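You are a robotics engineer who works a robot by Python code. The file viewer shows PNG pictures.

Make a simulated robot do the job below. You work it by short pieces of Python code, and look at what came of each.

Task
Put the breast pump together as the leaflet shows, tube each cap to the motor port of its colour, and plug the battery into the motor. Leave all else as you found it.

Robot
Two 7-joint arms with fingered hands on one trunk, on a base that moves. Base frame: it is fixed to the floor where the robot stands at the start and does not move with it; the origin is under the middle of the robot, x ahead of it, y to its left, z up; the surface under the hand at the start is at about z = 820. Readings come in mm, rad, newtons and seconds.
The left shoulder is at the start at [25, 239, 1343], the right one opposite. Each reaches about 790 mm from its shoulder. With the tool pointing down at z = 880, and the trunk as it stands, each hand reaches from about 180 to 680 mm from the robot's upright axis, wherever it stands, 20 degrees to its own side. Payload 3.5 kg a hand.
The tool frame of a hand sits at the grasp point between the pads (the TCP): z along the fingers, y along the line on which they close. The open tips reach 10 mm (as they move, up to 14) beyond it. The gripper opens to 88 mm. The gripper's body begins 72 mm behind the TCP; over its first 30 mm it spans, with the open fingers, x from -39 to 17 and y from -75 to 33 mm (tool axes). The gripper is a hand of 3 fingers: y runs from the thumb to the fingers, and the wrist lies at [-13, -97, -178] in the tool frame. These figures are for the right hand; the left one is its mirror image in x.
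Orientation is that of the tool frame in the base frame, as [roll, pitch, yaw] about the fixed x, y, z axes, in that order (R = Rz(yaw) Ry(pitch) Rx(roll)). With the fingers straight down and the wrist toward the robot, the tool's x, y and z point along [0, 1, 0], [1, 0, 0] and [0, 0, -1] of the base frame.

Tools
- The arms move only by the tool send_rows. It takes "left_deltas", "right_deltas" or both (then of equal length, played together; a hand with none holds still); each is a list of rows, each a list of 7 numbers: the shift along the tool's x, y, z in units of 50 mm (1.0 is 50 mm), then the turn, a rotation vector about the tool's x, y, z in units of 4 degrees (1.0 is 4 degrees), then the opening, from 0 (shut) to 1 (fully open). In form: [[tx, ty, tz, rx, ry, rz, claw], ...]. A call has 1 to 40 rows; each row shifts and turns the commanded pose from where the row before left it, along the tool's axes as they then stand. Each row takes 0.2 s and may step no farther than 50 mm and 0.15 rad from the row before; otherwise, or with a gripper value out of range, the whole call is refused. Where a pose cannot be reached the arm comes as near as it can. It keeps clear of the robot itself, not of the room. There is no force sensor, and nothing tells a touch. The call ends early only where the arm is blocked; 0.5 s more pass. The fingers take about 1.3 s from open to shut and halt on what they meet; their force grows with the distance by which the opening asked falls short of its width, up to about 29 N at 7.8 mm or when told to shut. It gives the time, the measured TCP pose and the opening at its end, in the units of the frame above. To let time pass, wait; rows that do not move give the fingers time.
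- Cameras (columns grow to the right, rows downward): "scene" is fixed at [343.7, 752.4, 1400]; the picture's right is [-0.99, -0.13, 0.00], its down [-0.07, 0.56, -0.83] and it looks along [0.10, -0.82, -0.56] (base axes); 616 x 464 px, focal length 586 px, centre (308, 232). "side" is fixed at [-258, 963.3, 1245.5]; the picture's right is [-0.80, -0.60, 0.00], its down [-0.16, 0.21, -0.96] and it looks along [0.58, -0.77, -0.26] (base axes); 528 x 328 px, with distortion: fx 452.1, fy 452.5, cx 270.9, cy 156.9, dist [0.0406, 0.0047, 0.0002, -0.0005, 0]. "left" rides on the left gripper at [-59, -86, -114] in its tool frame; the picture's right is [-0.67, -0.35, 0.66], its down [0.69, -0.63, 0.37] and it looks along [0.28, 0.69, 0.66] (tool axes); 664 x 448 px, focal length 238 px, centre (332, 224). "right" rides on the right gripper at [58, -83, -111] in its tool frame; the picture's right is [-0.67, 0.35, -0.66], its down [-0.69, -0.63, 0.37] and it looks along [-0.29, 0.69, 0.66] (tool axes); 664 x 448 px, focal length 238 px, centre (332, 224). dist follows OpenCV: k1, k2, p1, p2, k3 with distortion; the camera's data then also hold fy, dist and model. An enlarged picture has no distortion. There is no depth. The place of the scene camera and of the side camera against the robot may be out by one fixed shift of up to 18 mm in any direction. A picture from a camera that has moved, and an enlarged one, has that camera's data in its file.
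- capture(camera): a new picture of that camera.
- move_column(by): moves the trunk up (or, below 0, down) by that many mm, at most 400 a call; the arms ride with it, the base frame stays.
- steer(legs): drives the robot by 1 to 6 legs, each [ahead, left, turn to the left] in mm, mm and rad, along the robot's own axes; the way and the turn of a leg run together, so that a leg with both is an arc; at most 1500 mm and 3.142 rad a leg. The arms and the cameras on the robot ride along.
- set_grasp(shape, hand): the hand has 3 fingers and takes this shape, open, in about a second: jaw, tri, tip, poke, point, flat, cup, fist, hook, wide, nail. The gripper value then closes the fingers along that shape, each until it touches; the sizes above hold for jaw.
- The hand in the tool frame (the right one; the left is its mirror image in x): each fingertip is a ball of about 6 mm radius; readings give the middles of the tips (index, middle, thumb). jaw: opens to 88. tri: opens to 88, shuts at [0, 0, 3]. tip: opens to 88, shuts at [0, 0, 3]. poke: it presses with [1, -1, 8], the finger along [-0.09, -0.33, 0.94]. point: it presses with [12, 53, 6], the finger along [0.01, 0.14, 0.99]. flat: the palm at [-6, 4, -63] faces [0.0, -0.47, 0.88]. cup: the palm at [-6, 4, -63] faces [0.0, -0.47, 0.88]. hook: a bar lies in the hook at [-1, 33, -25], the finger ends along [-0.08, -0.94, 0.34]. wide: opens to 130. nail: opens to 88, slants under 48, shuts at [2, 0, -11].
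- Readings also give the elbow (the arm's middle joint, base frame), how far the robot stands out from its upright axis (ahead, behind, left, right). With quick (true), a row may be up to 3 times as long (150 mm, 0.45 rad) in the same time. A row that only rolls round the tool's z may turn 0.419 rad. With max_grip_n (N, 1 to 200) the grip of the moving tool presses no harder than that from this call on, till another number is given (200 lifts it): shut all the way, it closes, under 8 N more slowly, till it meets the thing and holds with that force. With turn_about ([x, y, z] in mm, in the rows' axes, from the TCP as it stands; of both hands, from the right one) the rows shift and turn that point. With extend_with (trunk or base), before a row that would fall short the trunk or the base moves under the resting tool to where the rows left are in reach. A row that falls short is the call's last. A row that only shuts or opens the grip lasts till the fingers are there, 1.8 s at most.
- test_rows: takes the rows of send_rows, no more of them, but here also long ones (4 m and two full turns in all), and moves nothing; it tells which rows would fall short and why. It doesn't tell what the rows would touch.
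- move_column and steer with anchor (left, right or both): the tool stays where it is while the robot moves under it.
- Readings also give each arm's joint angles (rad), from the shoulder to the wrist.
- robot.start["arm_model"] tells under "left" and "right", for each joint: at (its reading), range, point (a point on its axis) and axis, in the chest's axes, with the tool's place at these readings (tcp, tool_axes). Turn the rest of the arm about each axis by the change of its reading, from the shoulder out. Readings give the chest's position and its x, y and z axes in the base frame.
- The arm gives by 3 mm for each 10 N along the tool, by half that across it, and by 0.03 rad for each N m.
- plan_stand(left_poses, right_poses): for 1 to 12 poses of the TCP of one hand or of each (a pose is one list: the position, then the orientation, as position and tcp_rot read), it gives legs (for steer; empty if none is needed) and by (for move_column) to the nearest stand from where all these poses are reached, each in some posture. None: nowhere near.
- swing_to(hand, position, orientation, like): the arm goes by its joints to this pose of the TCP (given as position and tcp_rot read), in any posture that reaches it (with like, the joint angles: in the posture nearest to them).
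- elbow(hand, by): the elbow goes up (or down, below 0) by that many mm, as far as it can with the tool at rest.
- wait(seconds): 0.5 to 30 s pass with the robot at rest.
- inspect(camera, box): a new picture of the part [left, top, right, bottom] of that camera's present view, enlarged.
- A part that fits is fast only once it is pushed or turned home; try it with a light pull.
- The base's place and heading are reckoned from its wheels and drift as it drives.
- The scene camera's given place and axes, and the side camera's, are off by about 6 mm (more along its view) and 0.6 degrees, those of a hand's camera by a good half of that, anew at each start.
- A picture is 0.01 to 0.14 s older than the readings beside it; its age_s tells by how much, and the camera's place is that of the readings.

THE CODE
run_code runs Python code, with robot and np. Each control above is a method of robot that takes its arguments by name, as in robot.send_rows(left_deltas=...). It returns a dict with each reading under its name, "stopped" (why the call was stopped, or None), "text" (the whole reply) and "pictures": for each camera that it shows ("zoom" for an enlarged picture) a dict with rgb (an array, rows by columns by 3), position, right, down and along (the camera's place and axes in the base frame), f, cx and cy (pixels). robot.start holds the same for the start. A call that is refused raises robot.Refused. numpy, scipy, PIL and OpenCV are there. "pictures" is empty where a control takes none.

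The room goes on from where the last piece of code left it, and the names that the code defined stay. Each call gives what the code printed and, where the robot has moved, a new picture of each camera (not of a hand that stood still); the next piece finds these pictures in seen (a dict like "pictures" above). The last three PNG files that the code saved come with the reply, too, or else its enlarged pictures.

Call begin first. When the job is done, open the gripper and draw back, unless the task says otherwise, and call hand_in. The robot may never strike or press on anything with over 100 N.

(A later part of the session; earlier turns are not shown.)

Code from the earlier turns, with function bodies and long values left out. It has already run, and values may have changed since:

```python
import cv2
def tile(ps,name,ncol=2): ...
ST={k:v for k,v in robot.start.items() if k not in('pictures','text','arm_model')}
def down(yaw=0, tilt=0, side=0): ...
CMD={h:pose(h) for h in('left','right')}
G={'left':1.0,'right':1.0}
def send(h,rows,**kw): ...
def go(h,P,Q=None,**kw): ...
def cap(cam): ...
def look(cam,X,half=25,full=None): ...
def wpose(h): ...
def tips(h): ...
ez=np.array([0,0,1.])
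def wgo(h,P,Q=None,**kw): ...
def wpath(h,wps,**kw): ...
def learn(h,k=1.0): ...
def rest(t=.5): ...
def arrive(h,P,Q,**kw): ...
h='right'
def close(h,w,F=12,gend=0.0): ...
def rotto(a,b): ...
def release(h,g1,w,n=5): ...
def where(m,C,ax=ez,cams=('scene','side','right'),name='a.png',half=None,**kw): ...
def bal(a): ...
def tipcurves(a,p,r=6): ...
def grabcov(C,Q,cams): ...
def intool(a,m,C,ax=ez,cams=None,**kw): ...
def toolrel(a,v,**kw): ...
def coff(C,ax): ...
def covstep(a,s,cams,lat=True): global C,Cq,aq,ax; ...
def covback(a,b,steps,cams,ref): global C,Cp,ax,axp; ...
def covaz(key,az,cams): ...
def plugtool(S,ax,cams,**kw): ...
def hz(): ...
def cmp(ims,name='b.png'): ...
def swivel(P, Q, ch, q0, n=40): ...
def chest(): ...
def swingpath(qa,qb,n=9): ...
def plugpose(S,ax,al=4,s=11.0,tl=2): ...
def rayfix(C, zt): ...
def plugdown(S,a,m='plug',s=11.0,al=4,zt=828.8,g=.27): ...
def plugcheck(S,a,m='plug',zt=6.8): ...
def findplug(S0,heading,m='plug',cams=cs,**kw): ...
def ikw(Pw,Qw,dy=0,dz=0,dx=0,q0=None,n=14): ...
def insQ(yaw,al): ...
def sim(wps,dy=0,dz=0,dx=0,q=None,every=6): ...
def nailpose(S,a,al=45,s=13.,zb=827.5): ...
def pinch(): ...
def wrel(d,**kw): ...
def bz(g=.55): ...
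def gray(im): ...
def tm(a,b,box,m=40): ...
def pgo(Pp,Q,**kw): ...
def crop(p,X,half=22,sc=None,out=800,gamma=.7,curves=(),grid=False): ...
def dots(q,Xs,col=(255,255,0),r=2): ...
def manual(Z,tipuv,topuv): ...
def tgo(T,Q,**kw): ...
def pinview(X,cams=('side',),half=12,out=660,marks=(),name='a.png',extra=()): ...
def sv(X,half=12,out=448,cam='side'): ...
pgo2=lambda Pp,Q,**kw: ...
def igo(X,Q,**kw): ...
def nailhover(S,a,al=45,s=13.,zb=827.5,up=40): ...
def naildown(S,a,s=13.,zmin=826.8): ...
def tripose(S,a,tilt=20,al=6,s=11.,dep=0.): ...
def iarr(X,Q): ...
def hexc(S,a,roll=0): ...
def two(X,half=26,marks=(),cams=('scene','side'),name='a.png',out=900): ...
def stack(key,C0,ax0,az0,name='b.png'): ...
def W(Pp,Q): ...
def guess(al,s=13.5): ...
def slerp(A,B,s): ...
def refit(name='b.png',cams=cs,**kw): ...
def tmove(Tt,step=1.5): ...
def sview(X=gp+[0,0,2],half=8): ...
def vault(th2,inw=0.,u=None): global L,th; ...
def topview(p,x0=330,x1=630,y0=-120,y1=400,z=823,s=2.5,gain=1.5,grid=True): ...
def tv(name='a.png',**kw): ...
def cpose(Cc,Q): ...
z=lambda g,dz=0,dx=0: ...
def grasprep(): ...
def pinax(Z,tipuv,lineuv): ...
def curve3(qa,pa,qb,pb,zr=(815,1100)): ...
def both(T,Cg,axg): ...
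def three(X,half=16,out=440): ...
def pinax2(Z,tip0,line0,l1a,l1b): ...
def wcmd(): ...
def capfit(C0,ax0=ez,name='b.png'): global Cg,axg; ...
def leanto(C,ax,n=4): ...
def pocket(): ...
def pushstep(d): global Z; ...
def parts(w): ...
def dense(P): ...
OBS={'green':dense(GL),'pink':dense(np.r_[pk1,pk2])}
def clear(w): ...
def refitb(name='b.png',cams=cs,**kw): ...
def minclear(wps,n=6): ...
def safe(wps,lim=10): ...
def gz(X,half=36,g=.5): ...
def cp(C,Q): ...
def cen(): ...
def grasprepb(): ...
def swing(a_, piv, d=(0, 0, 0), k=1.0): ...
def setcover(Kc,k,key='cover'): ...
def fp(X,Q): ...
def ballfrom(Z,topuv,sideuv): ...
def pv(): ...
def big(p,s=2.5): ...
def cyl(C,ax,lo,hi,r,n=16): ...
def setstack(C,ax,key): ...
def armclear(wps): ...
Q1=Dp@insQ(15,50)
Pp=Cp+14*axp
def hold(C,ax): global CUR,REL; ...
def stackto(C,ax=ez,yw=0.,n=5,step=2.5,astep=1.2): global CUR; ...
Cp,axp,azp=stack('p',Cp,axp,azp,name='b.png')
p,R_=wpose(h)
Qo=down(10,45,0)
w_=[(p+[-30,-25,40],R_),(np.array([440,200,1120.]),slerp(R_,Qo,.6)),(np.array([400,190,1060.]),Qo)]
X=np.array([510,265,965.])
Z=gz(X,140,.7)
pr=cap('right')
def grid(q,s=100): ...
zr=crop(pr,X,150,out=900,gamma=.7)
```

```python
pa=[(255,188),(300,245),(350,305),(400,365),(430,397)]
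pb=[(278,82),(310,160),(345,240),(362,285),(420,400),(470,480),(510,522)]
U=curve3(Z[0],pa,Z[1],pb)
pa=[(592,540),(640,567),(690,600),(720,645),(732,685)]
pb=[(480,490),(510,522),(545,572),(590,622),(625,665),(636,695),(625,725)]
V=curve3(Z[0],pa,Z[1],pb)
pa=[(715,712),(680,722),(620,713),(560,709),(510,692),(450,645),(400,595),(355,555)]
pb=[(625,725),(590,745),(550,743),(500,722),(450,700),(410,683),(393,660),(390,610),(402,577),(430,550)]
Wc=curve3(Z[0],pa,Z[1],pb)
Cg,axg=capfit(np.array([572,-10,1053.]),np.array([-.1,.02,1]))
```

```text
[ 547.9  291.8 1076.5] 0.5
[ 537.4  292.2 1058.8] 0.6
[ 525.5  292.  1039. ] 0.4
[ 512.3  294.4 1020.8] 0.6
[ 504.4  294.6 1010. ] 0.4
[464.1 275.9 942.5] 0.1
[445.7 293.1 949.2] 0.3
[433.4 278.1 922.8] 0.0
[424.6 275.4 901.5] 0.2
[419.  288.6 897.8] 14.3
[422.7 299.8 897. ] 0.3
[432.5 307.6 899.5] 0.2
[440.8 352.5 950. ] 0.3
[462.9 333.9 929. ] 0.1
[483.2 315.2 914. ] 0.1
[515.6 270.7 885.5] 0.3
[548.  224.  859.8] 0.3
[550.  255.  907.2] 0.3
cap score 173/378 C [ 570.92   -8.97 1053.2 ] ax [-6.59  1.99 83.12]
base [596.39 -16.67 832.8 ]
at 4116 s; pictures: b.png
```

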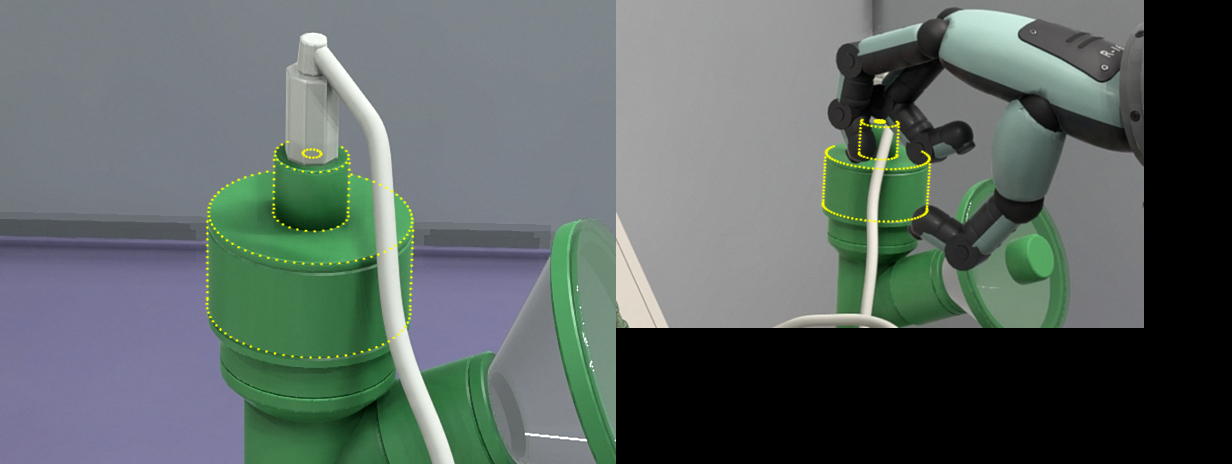

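```python
OBS['pink']=np.concatenate([np.linspace(a_,b_,10) for a_,b_ in zip(*(lambda L:(L[:-1],L[1:]))(np.array([(548,292,1076),(504,290,1010),(490,272,975),(464,276,942),(433,278,915),(422,290,897),(435,305,890),(480,315,900),(520,295,903),(591,194,910.)])))])
setstack(Cg,axg,'gst')
def approach(C,ax,yw,via=(),al=50):
    global Pp,Q1
    Q1=rotto(ez,ax)@insQ(yw,al);Pp=C+14*ax
    w_=list(via)+[W(Pp-70*Q1[:,2],Q1),W(Pp-30*Q1[:,2],Q1)]
    if not safe(w_,5): raise Exception('unsafe')
    wpath(h,w_[:-1],step=12,astep=3.5,quiet=True);rest();learn(h)
    arrive(h,*w_[-1],step=6)
    wgo(h,*W(Pp,Q1),step=4,astep=2,quiet=True);rest();learn(h,.7);wgo(h,*W(Pp,Q1),step=2,quiet=True);rest();print(pinch(),Pp)
    Z=gz(Pp,40,.7);tile([dots(q,[tips(h),[Pp]]) for q in Z]+[bz()],'a.png',2)
approach(Cp,axp,20,via=[(np.array([440,220,1125.]),slerp(Qo,insQ(20,50),.5))])
```

```text
(30, 'pst', 'idx', array([ 537.,  290., 1079.])) every row is in reach
right arrived [ 537.94  290.95 1079.2 ] off [1.42 0.57 0.24] [ 0.04 -0.29  0.19] elb [242.0, 113.8, 1058.2]
[ 550.42  296.63 1067.03] [ 550.26  295.42 1067.21]
at 4129 s; pictures: scene, right, side, a.png
```

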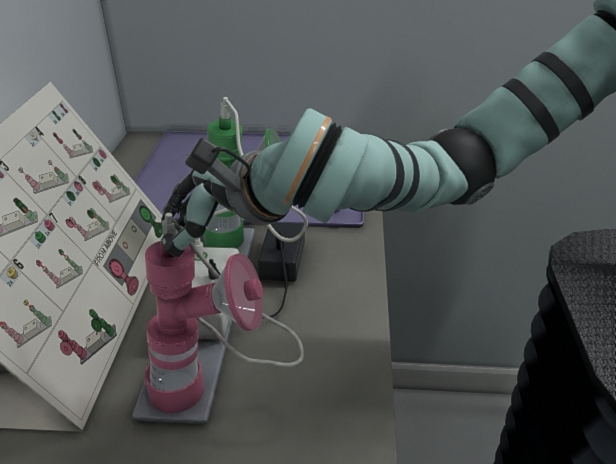

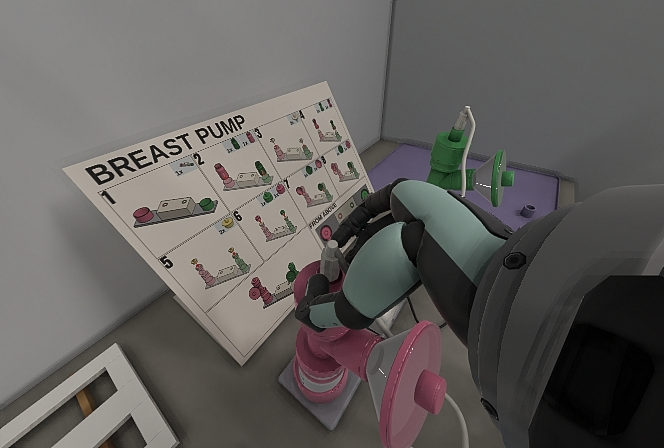

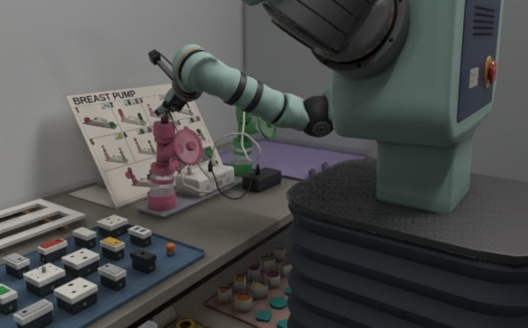

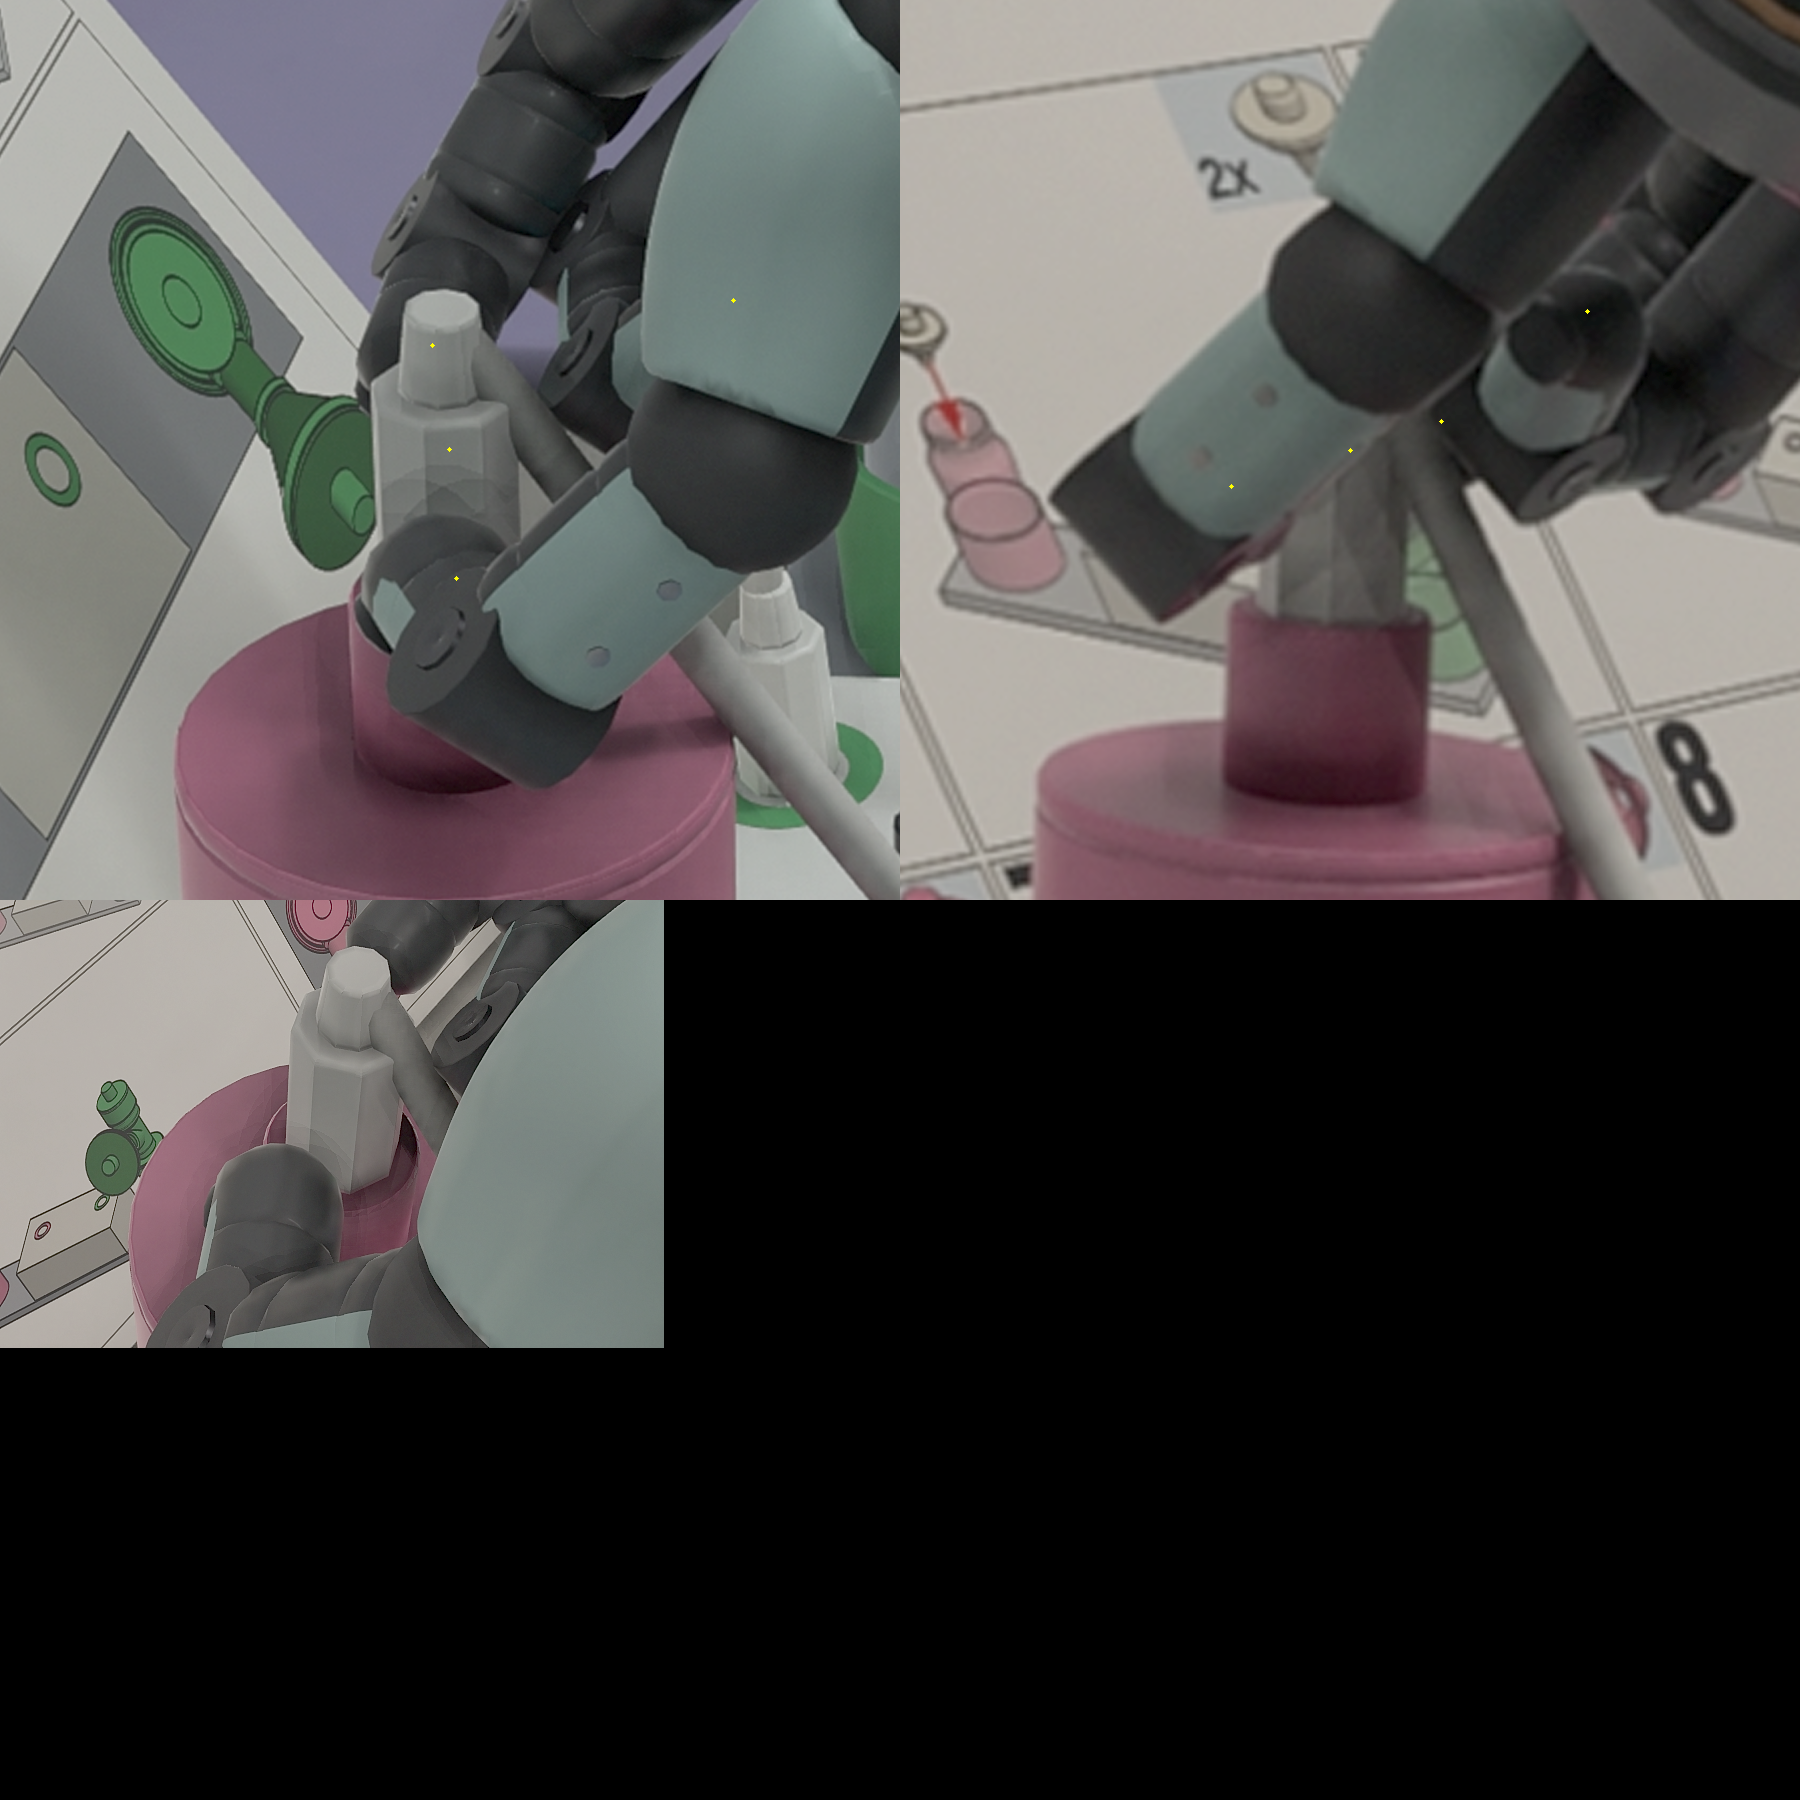

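```python
close(h,11,F=8);rest()
Cp,axp=where('cap',Cp,axp,cams=('scene','side'),name='b.png',n=24,sp=2,sa=1.2,ranges=(4,2.5,1.5,1,.6))
hold(Cp,axp)
def fitp(C,ax):
    C,ax=where('cap',np.array(C,float),np.array(ax,float),cams=('scene','side'),name='b.png',n=24,sp=2,sa=1.2,ranges=(4,2.5,1.5,1,.6));print('   base',C-222*ax,'lean %.1f'%np.degrees(np.arccos(ax[2])));return C,ax
u=np.array([np.cos(np.radians(18)),np.sin(np.radians(18)),0]);cup=np.array([573.2,305,0])
stackto(cup+[0,0,1052.4]);learn(h,.6)
stackto(cup+19*u+[0,0,1053.2],ez+.094*u,step=2);Cp,axp=fitp(*CUR[:2])
stackto(cup-1.8*u+[0,0,1052.4],step=2);Cp,axp,azp=stack('p',CUR[0],ez,1,name='b.png')
```

```text
right closed 9.9 [[3.1, 10.6, -11.3], [-6.8, -3.1, -47.6], [2.0, -11.7, -11.7]]
cap score 179/375 C [ 551.77  296.37 1053.19] ax [-5.9  -2.47 83.6 ]
pose err [ 0.21 -0.97 -0.61] width 9.7
pose err [-0.58 -2.29 -1.28] width 9.6
cap score 160/354 C [ 591.49  310.25 1053.37] ax [ 5.99  1.38 83.85]
   base [568.32 304.9  832.65] lean 6.2
pose err [ 0.22  0.29 -0.31] width 9.8
cap score 174/376 C [ 571.76  305.3  1052.19] ax [-0.66 -0.16 89.32]
cov score 182/339 C [ 478.13  308.33 1005.47] ax [-65.11   1.78  24.82]
az -1.8 base [574.32 305.9  830.21]
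  along -52.4 lateral [ 0.33 -0.01  0.71] angle 0.5
at 4143 s; pictures: scene, right, side, b.png, c.png
```

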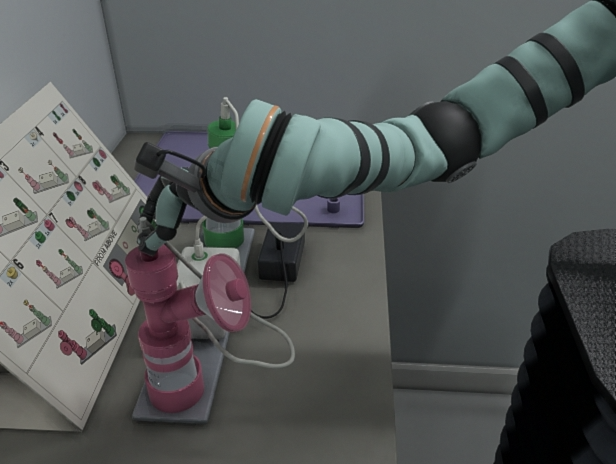

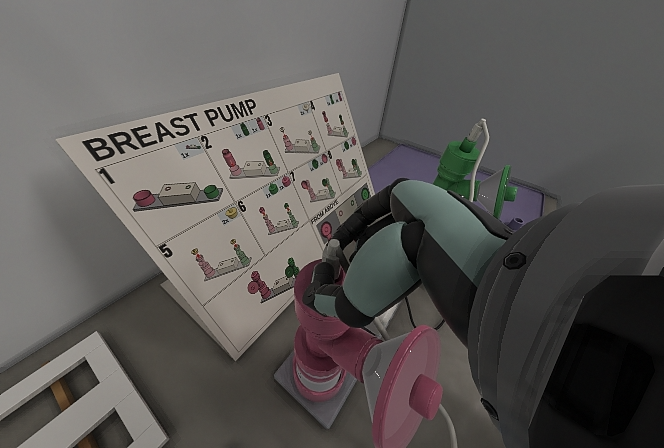

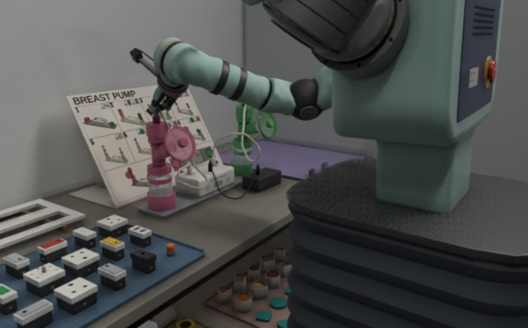

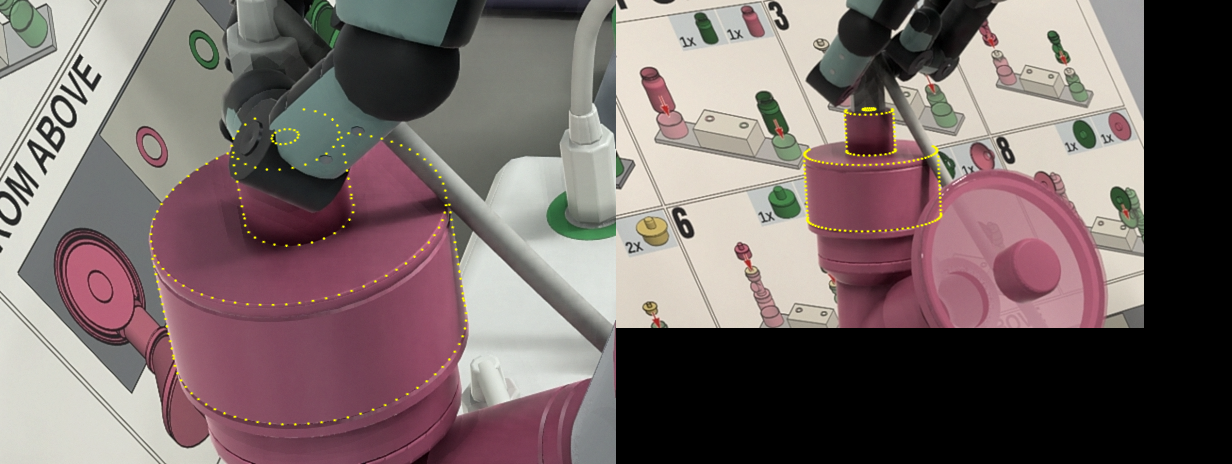

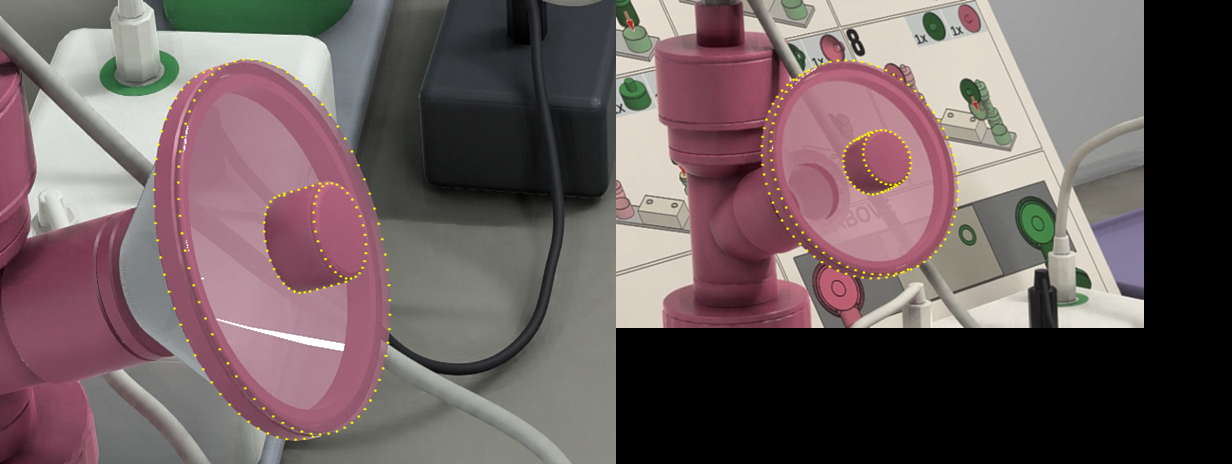

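```python
hold(Cp,axp);cup=np.array([571.4,305,0])
stackto(cup+20*u+[0,0,1053.2],ez+.104*u,step=2);Cp,axp=fitp(*CUR[:2]);learn(h,.5)
stackto(cup+9*u+[0,0,1052.0],ez+.054*u,step=2);Cp,axp=fitp(*CUR[:2])
stackto(cup-2.5*u+[0,0,1051.0],step=1.5);Cp,axp,azp=stack('p',CUR[0]+[0,0,1.2],ez,-1,name='b.png')
tile(gz(np.array([571,305,862.]),45,.7),'a.png',2)
```

```text
pose err [-1.47 -0.45 -1.65] width 9.9
cap score 162/354 C [ 590.3   311.14 1053.19] ax [ 5.75  1.56 84.04]
   base [568.06 305.1  832.39] lean 6.0
pose err [0.1  0.82 1.12] width 9.7
cap score 158/374 C [ 580.33  307.72 1053.01] ax [ 1.98  0.55 87.95]
   base [572.67 305.6  831.15] lean 2.1
pose err [ 1.08 -0.05  1.67] width 9.0
cap score 188/377 C [ 569.27  303.72 1052.38] ax [-0.89 -0.47 88.99]
cov score 182/338 C [ 475.98  308.31 1005.05] ax [-65.34   2.38  24.53]
az -2.6 base [572.73 305.56 830.41]
  along -52.2 lateral [ 0.25 -0.01  0.54] angle 0.5
at 4152 s; pictures: scene, side, b.png, c.png, a.png
```

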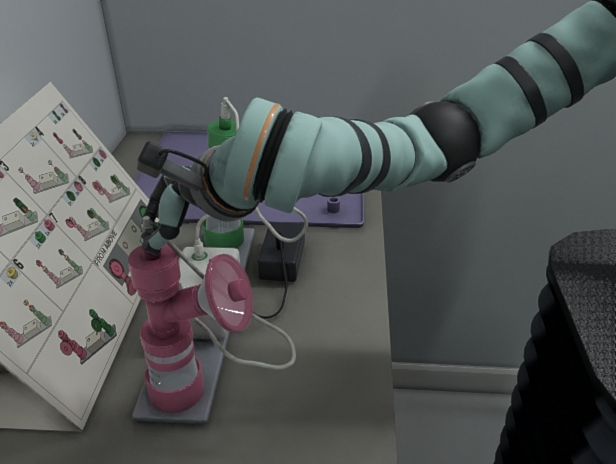

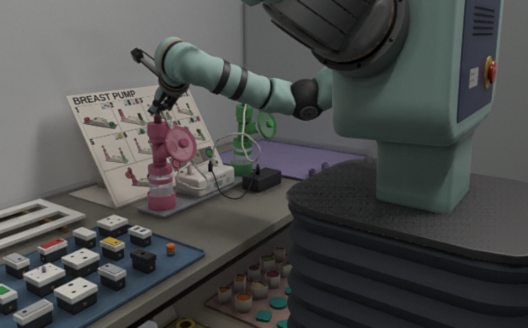

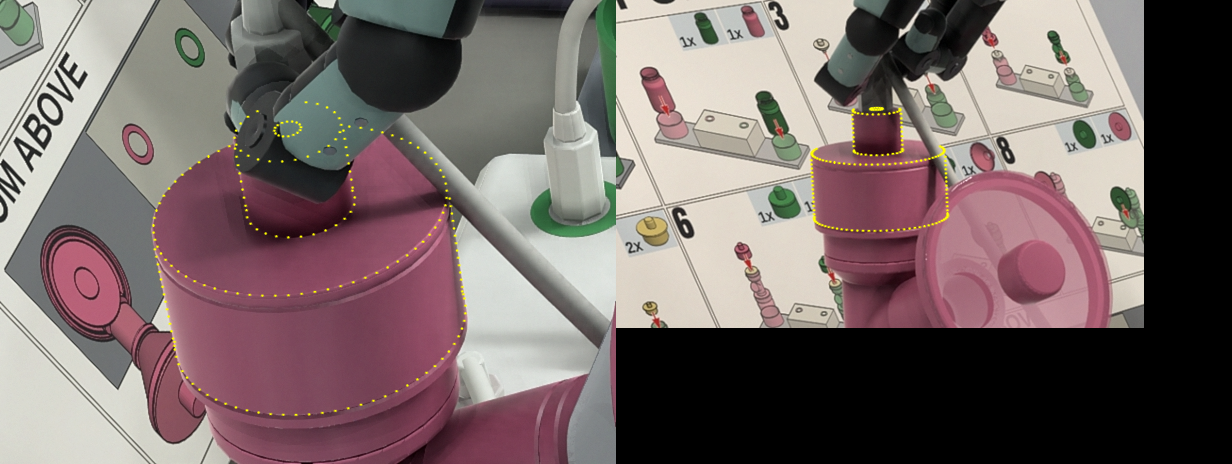

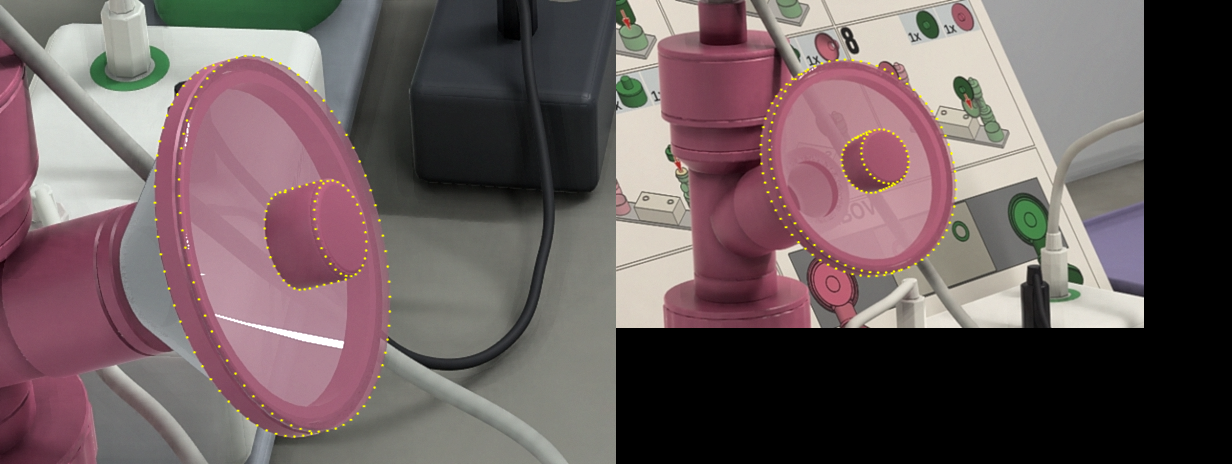

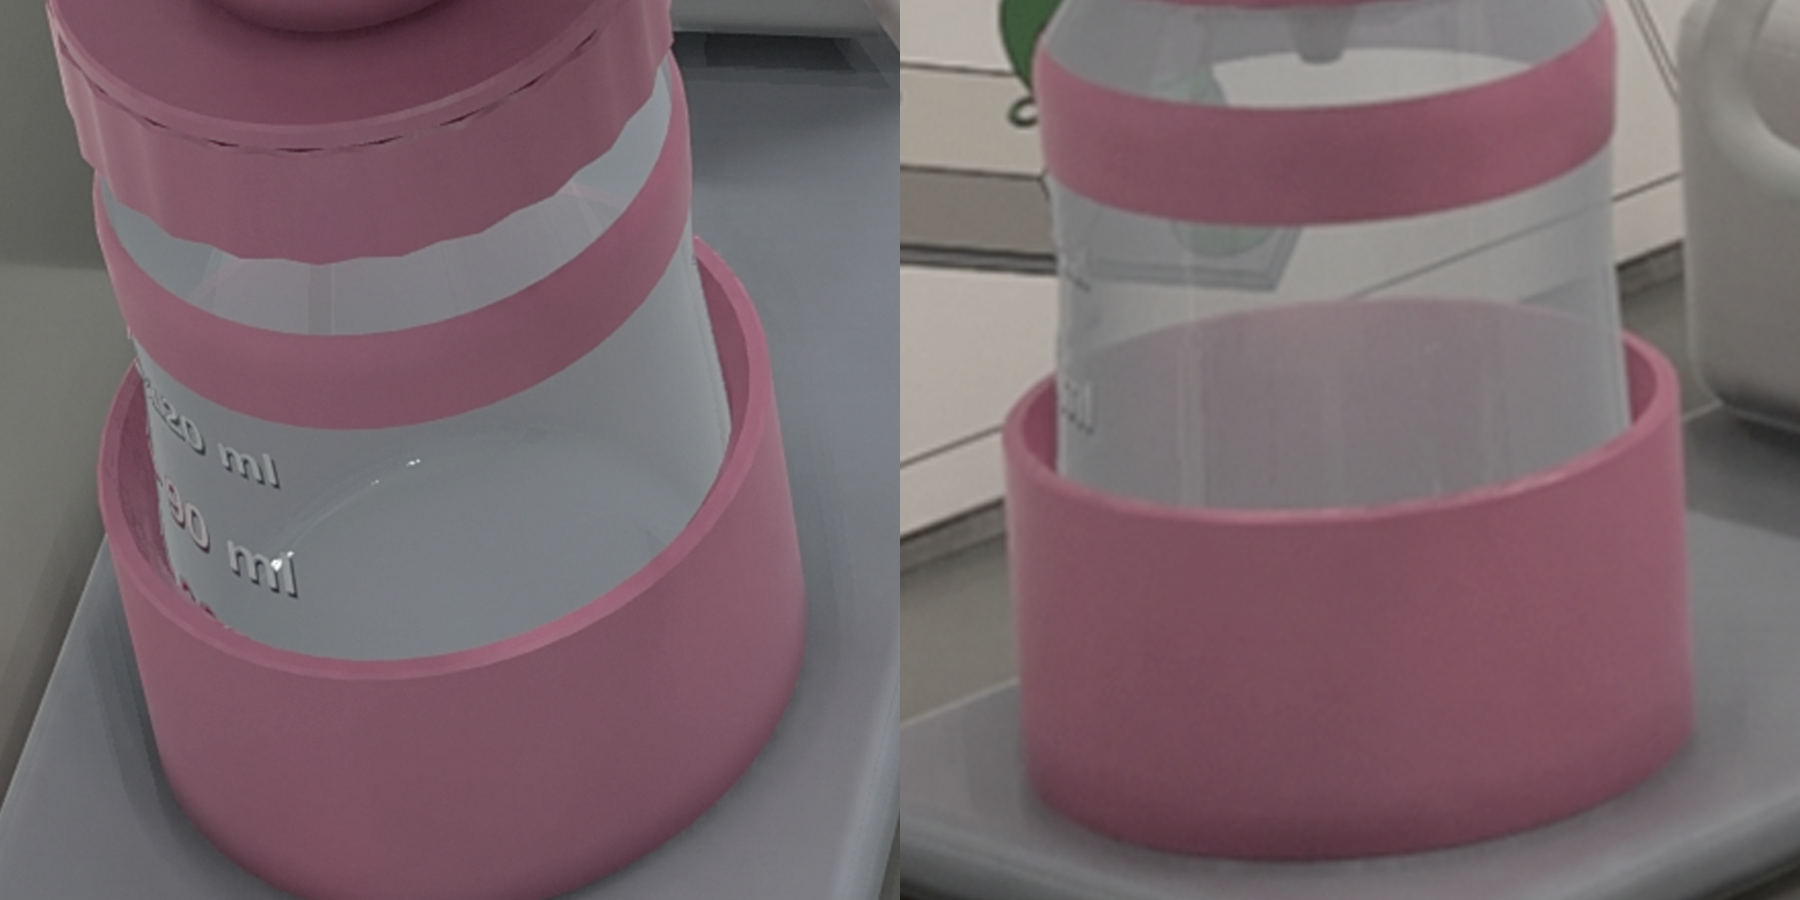

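```python
stackto(cup-1.5*u+[0,0,1051.6],step=1,n=1)
fr=[crop(look('scene',Cp+[0,0,0],45),Cp,45,out=450)]
for g_ in (.03,.07,.11,.15,.19,.23):
    send(h,[[0,0,0,0,0,0,g_]],max_grip_n=8);G[h]=g_;print(ST['right_width'],end=' ')
    fr.append(crop(look('scene',Cp,45),Cp,45,out=450))
rest(2);fr.append(crop(look('scene',Cp,45),Cp,45,out=450))
tile(fr,'a.png',4)
```

```text
pose err [-0.67  0.95  1.77] width 8.9
8.9 8.9 10.5 13.2 15.1 20.3
at 4159 s; pictures: scene, right, side, a.png
```

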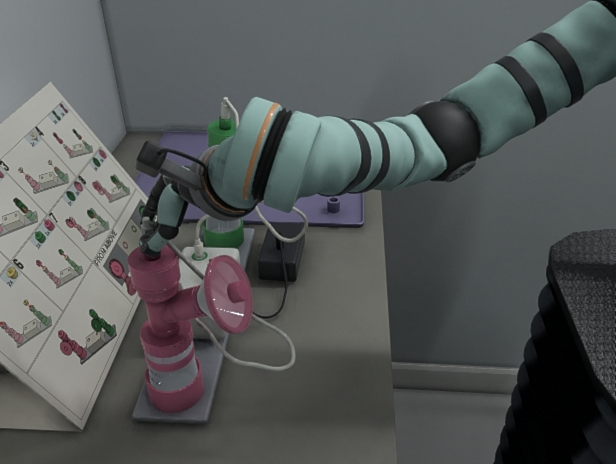

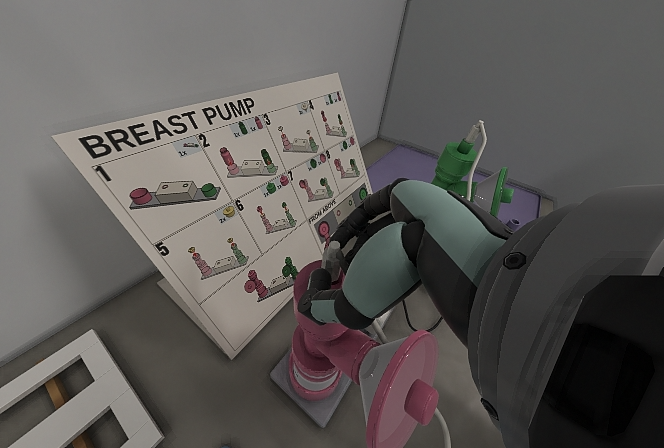

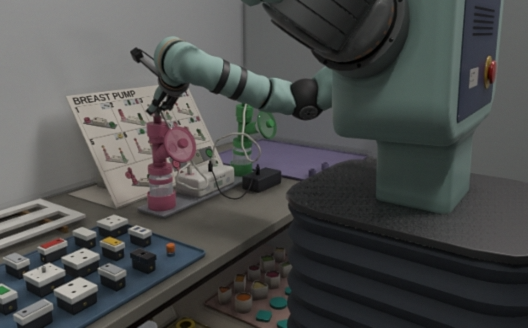

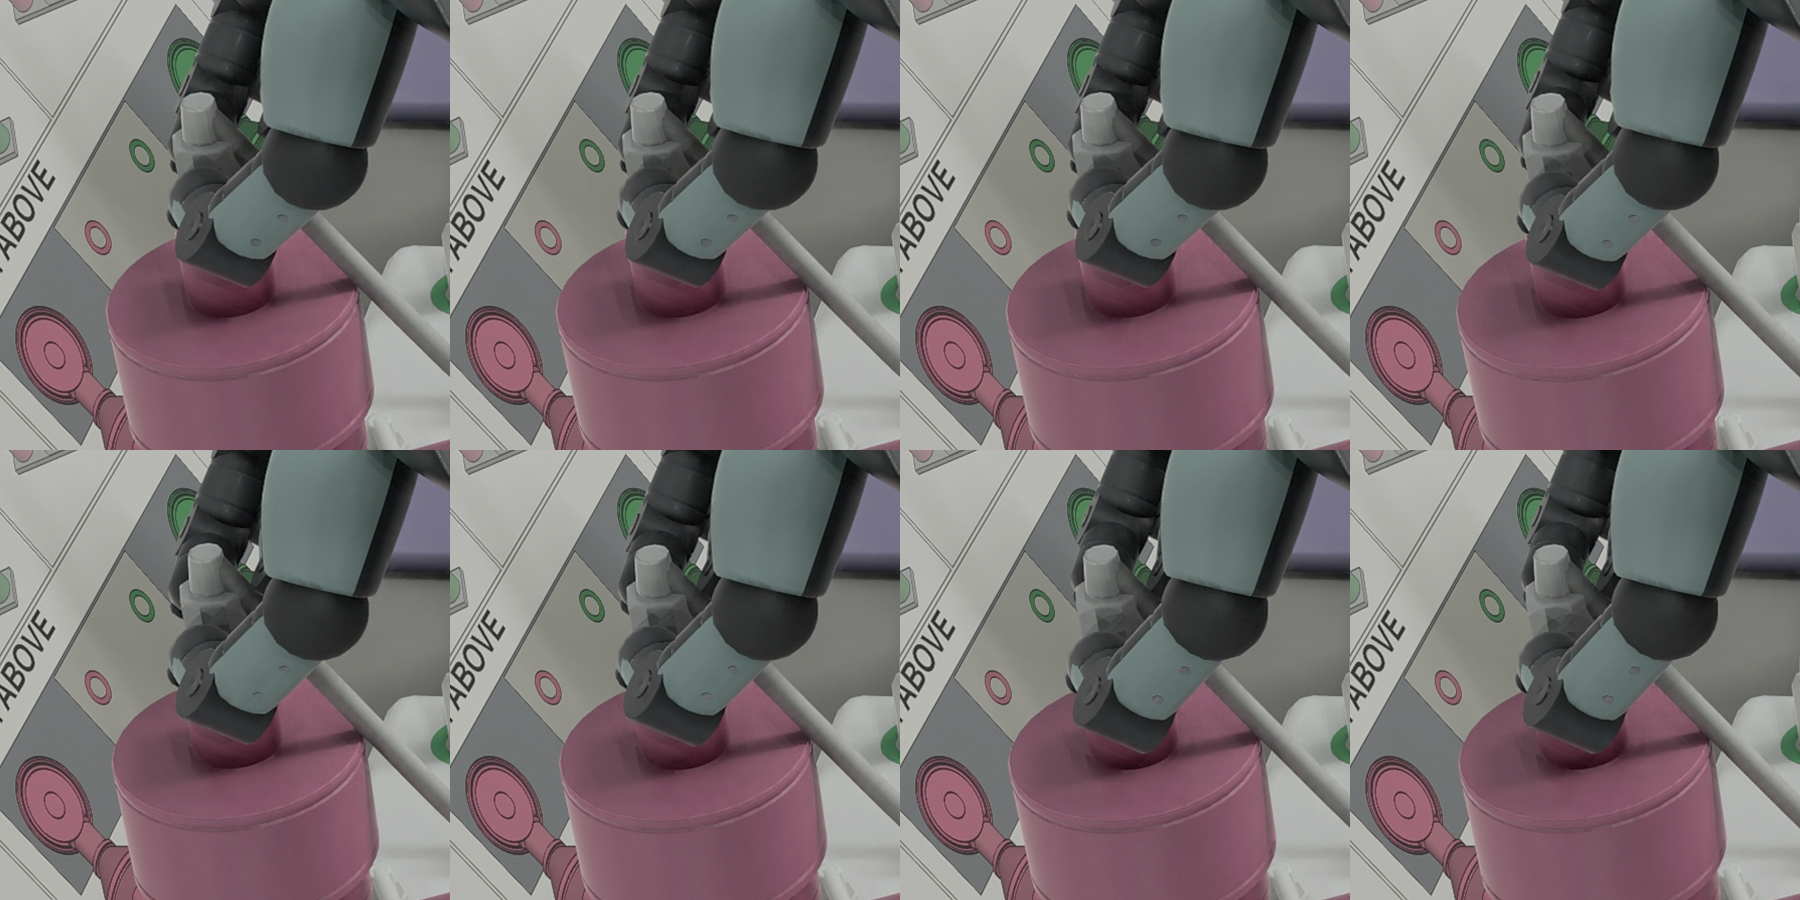

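```python
p,R_=wpose(h);fr=[];P0,Q0=CMD[h]
for d in (3,6,10,15,22,30,45):
    go(h,P0-d*Q0[:,2],Q0,step=1.5,quiet=True);fr.append(crop(look('scene',Cp,45),Cp,45,out=450))
rest(3);fr.append(crop(look('scene',Cp,45),Cp,45,out=450));tile(fr,'a.png',4)
Cp,axp=fitp(Cp+[-2,0,0],axp)
```

```text
cap score 196/380 C [ 562.46  305.47 1052.94] ax [-2.58  0.28 87.41]
   base [572.44 304.37 831.17] lean 2.6
at 4171 s; pictures: scene, right, side, a.png, b.png
```

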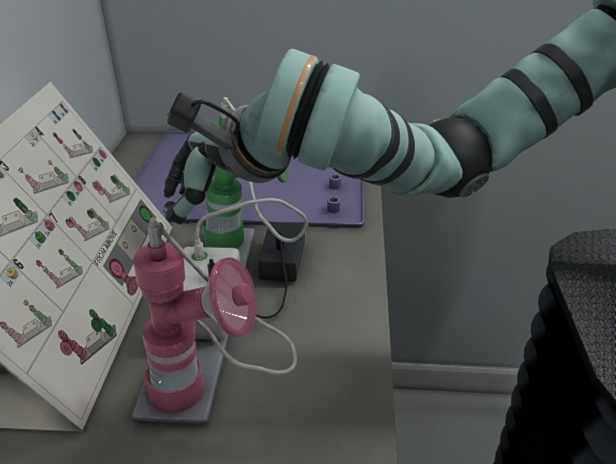

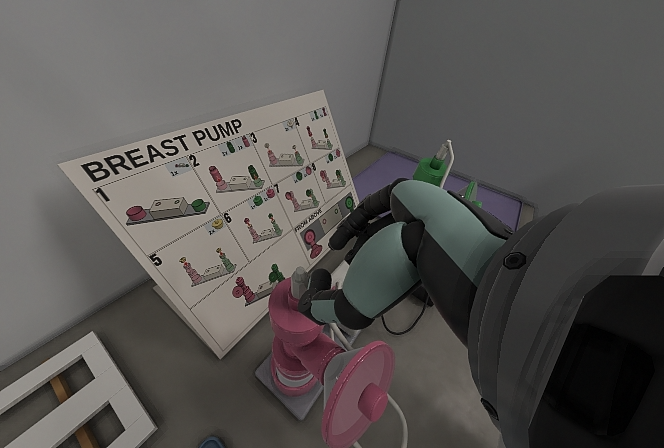

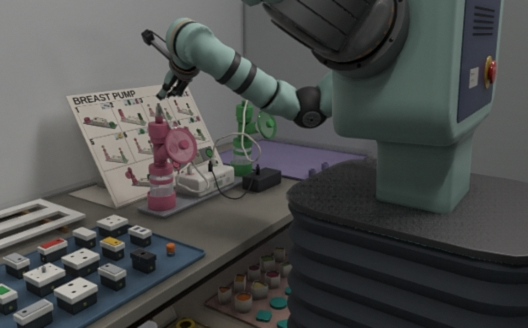

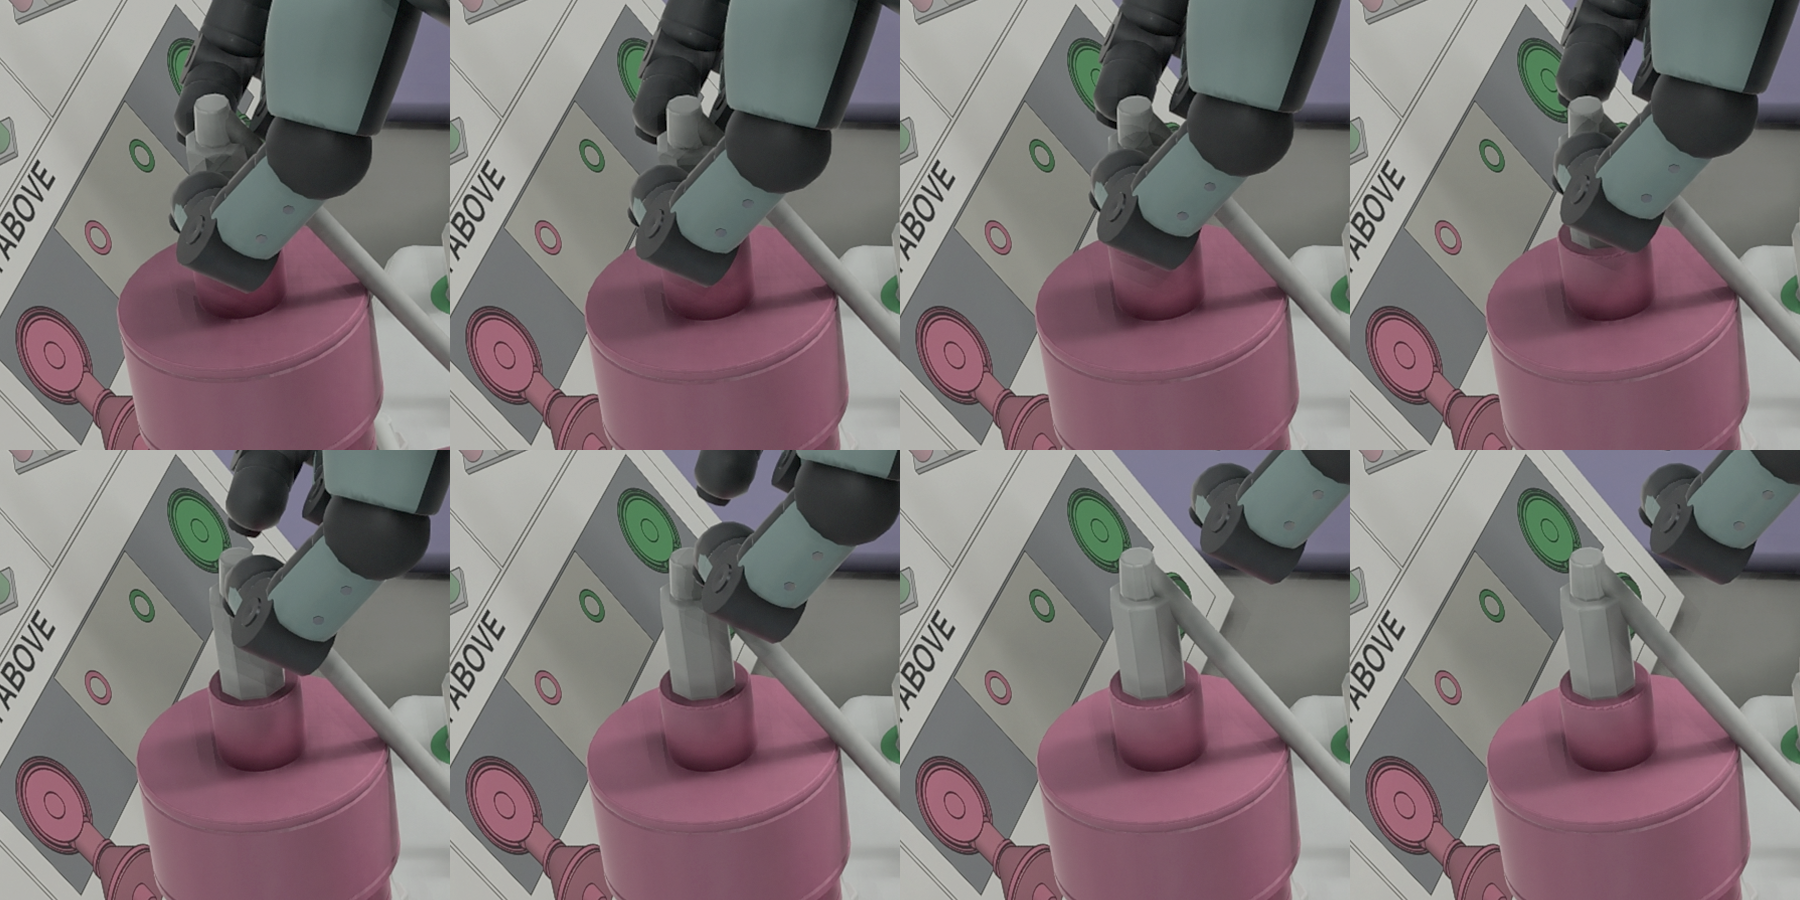

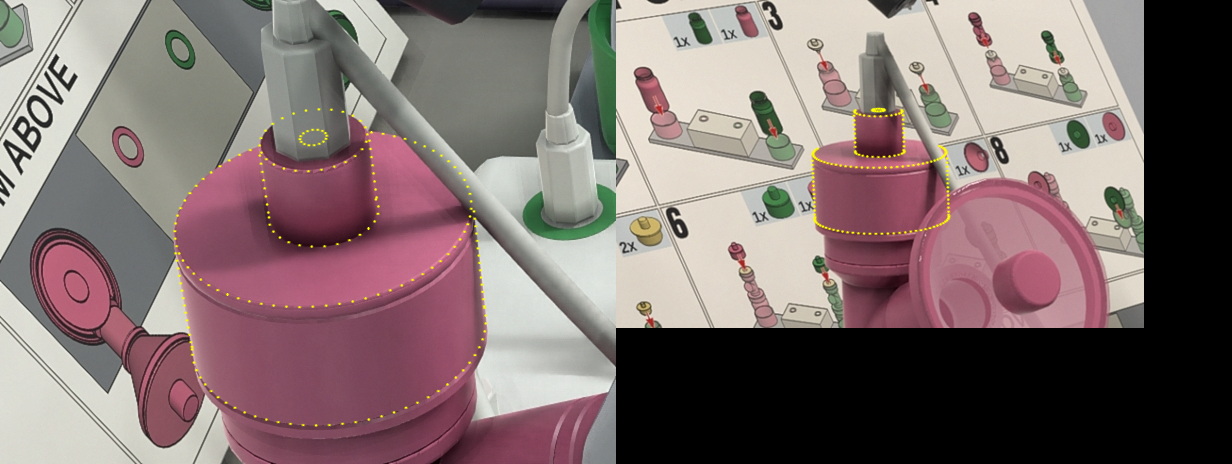

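```python
rest(30); Cp,axp=fitp(Cp,axp); rest(30); Cp,axp,azp=stack('p',Cp,axp,-4,name='b.png')
```

```text
cap score 201/380 C [ 562.48  305.52 1052.96] ax [-2.56  0.39 87.41]
   base [572.38 304.   831.18] lean 2.6
cap score 201/380 C [ 562.48  305.54 1052.97] ax [-2.55  0.4  87.42]
cov score 169/338 C [ 470.88  312.69 1002.69] ax [-66.74   4.34  22.81]
az -4.6 base [572.36 303.99 831.19]
  along -52.1 lateral [ 0.18 -0.01  0.4 ] angle 0.4
at 4231 s; pictures: scene, side, b.png, c.png
```

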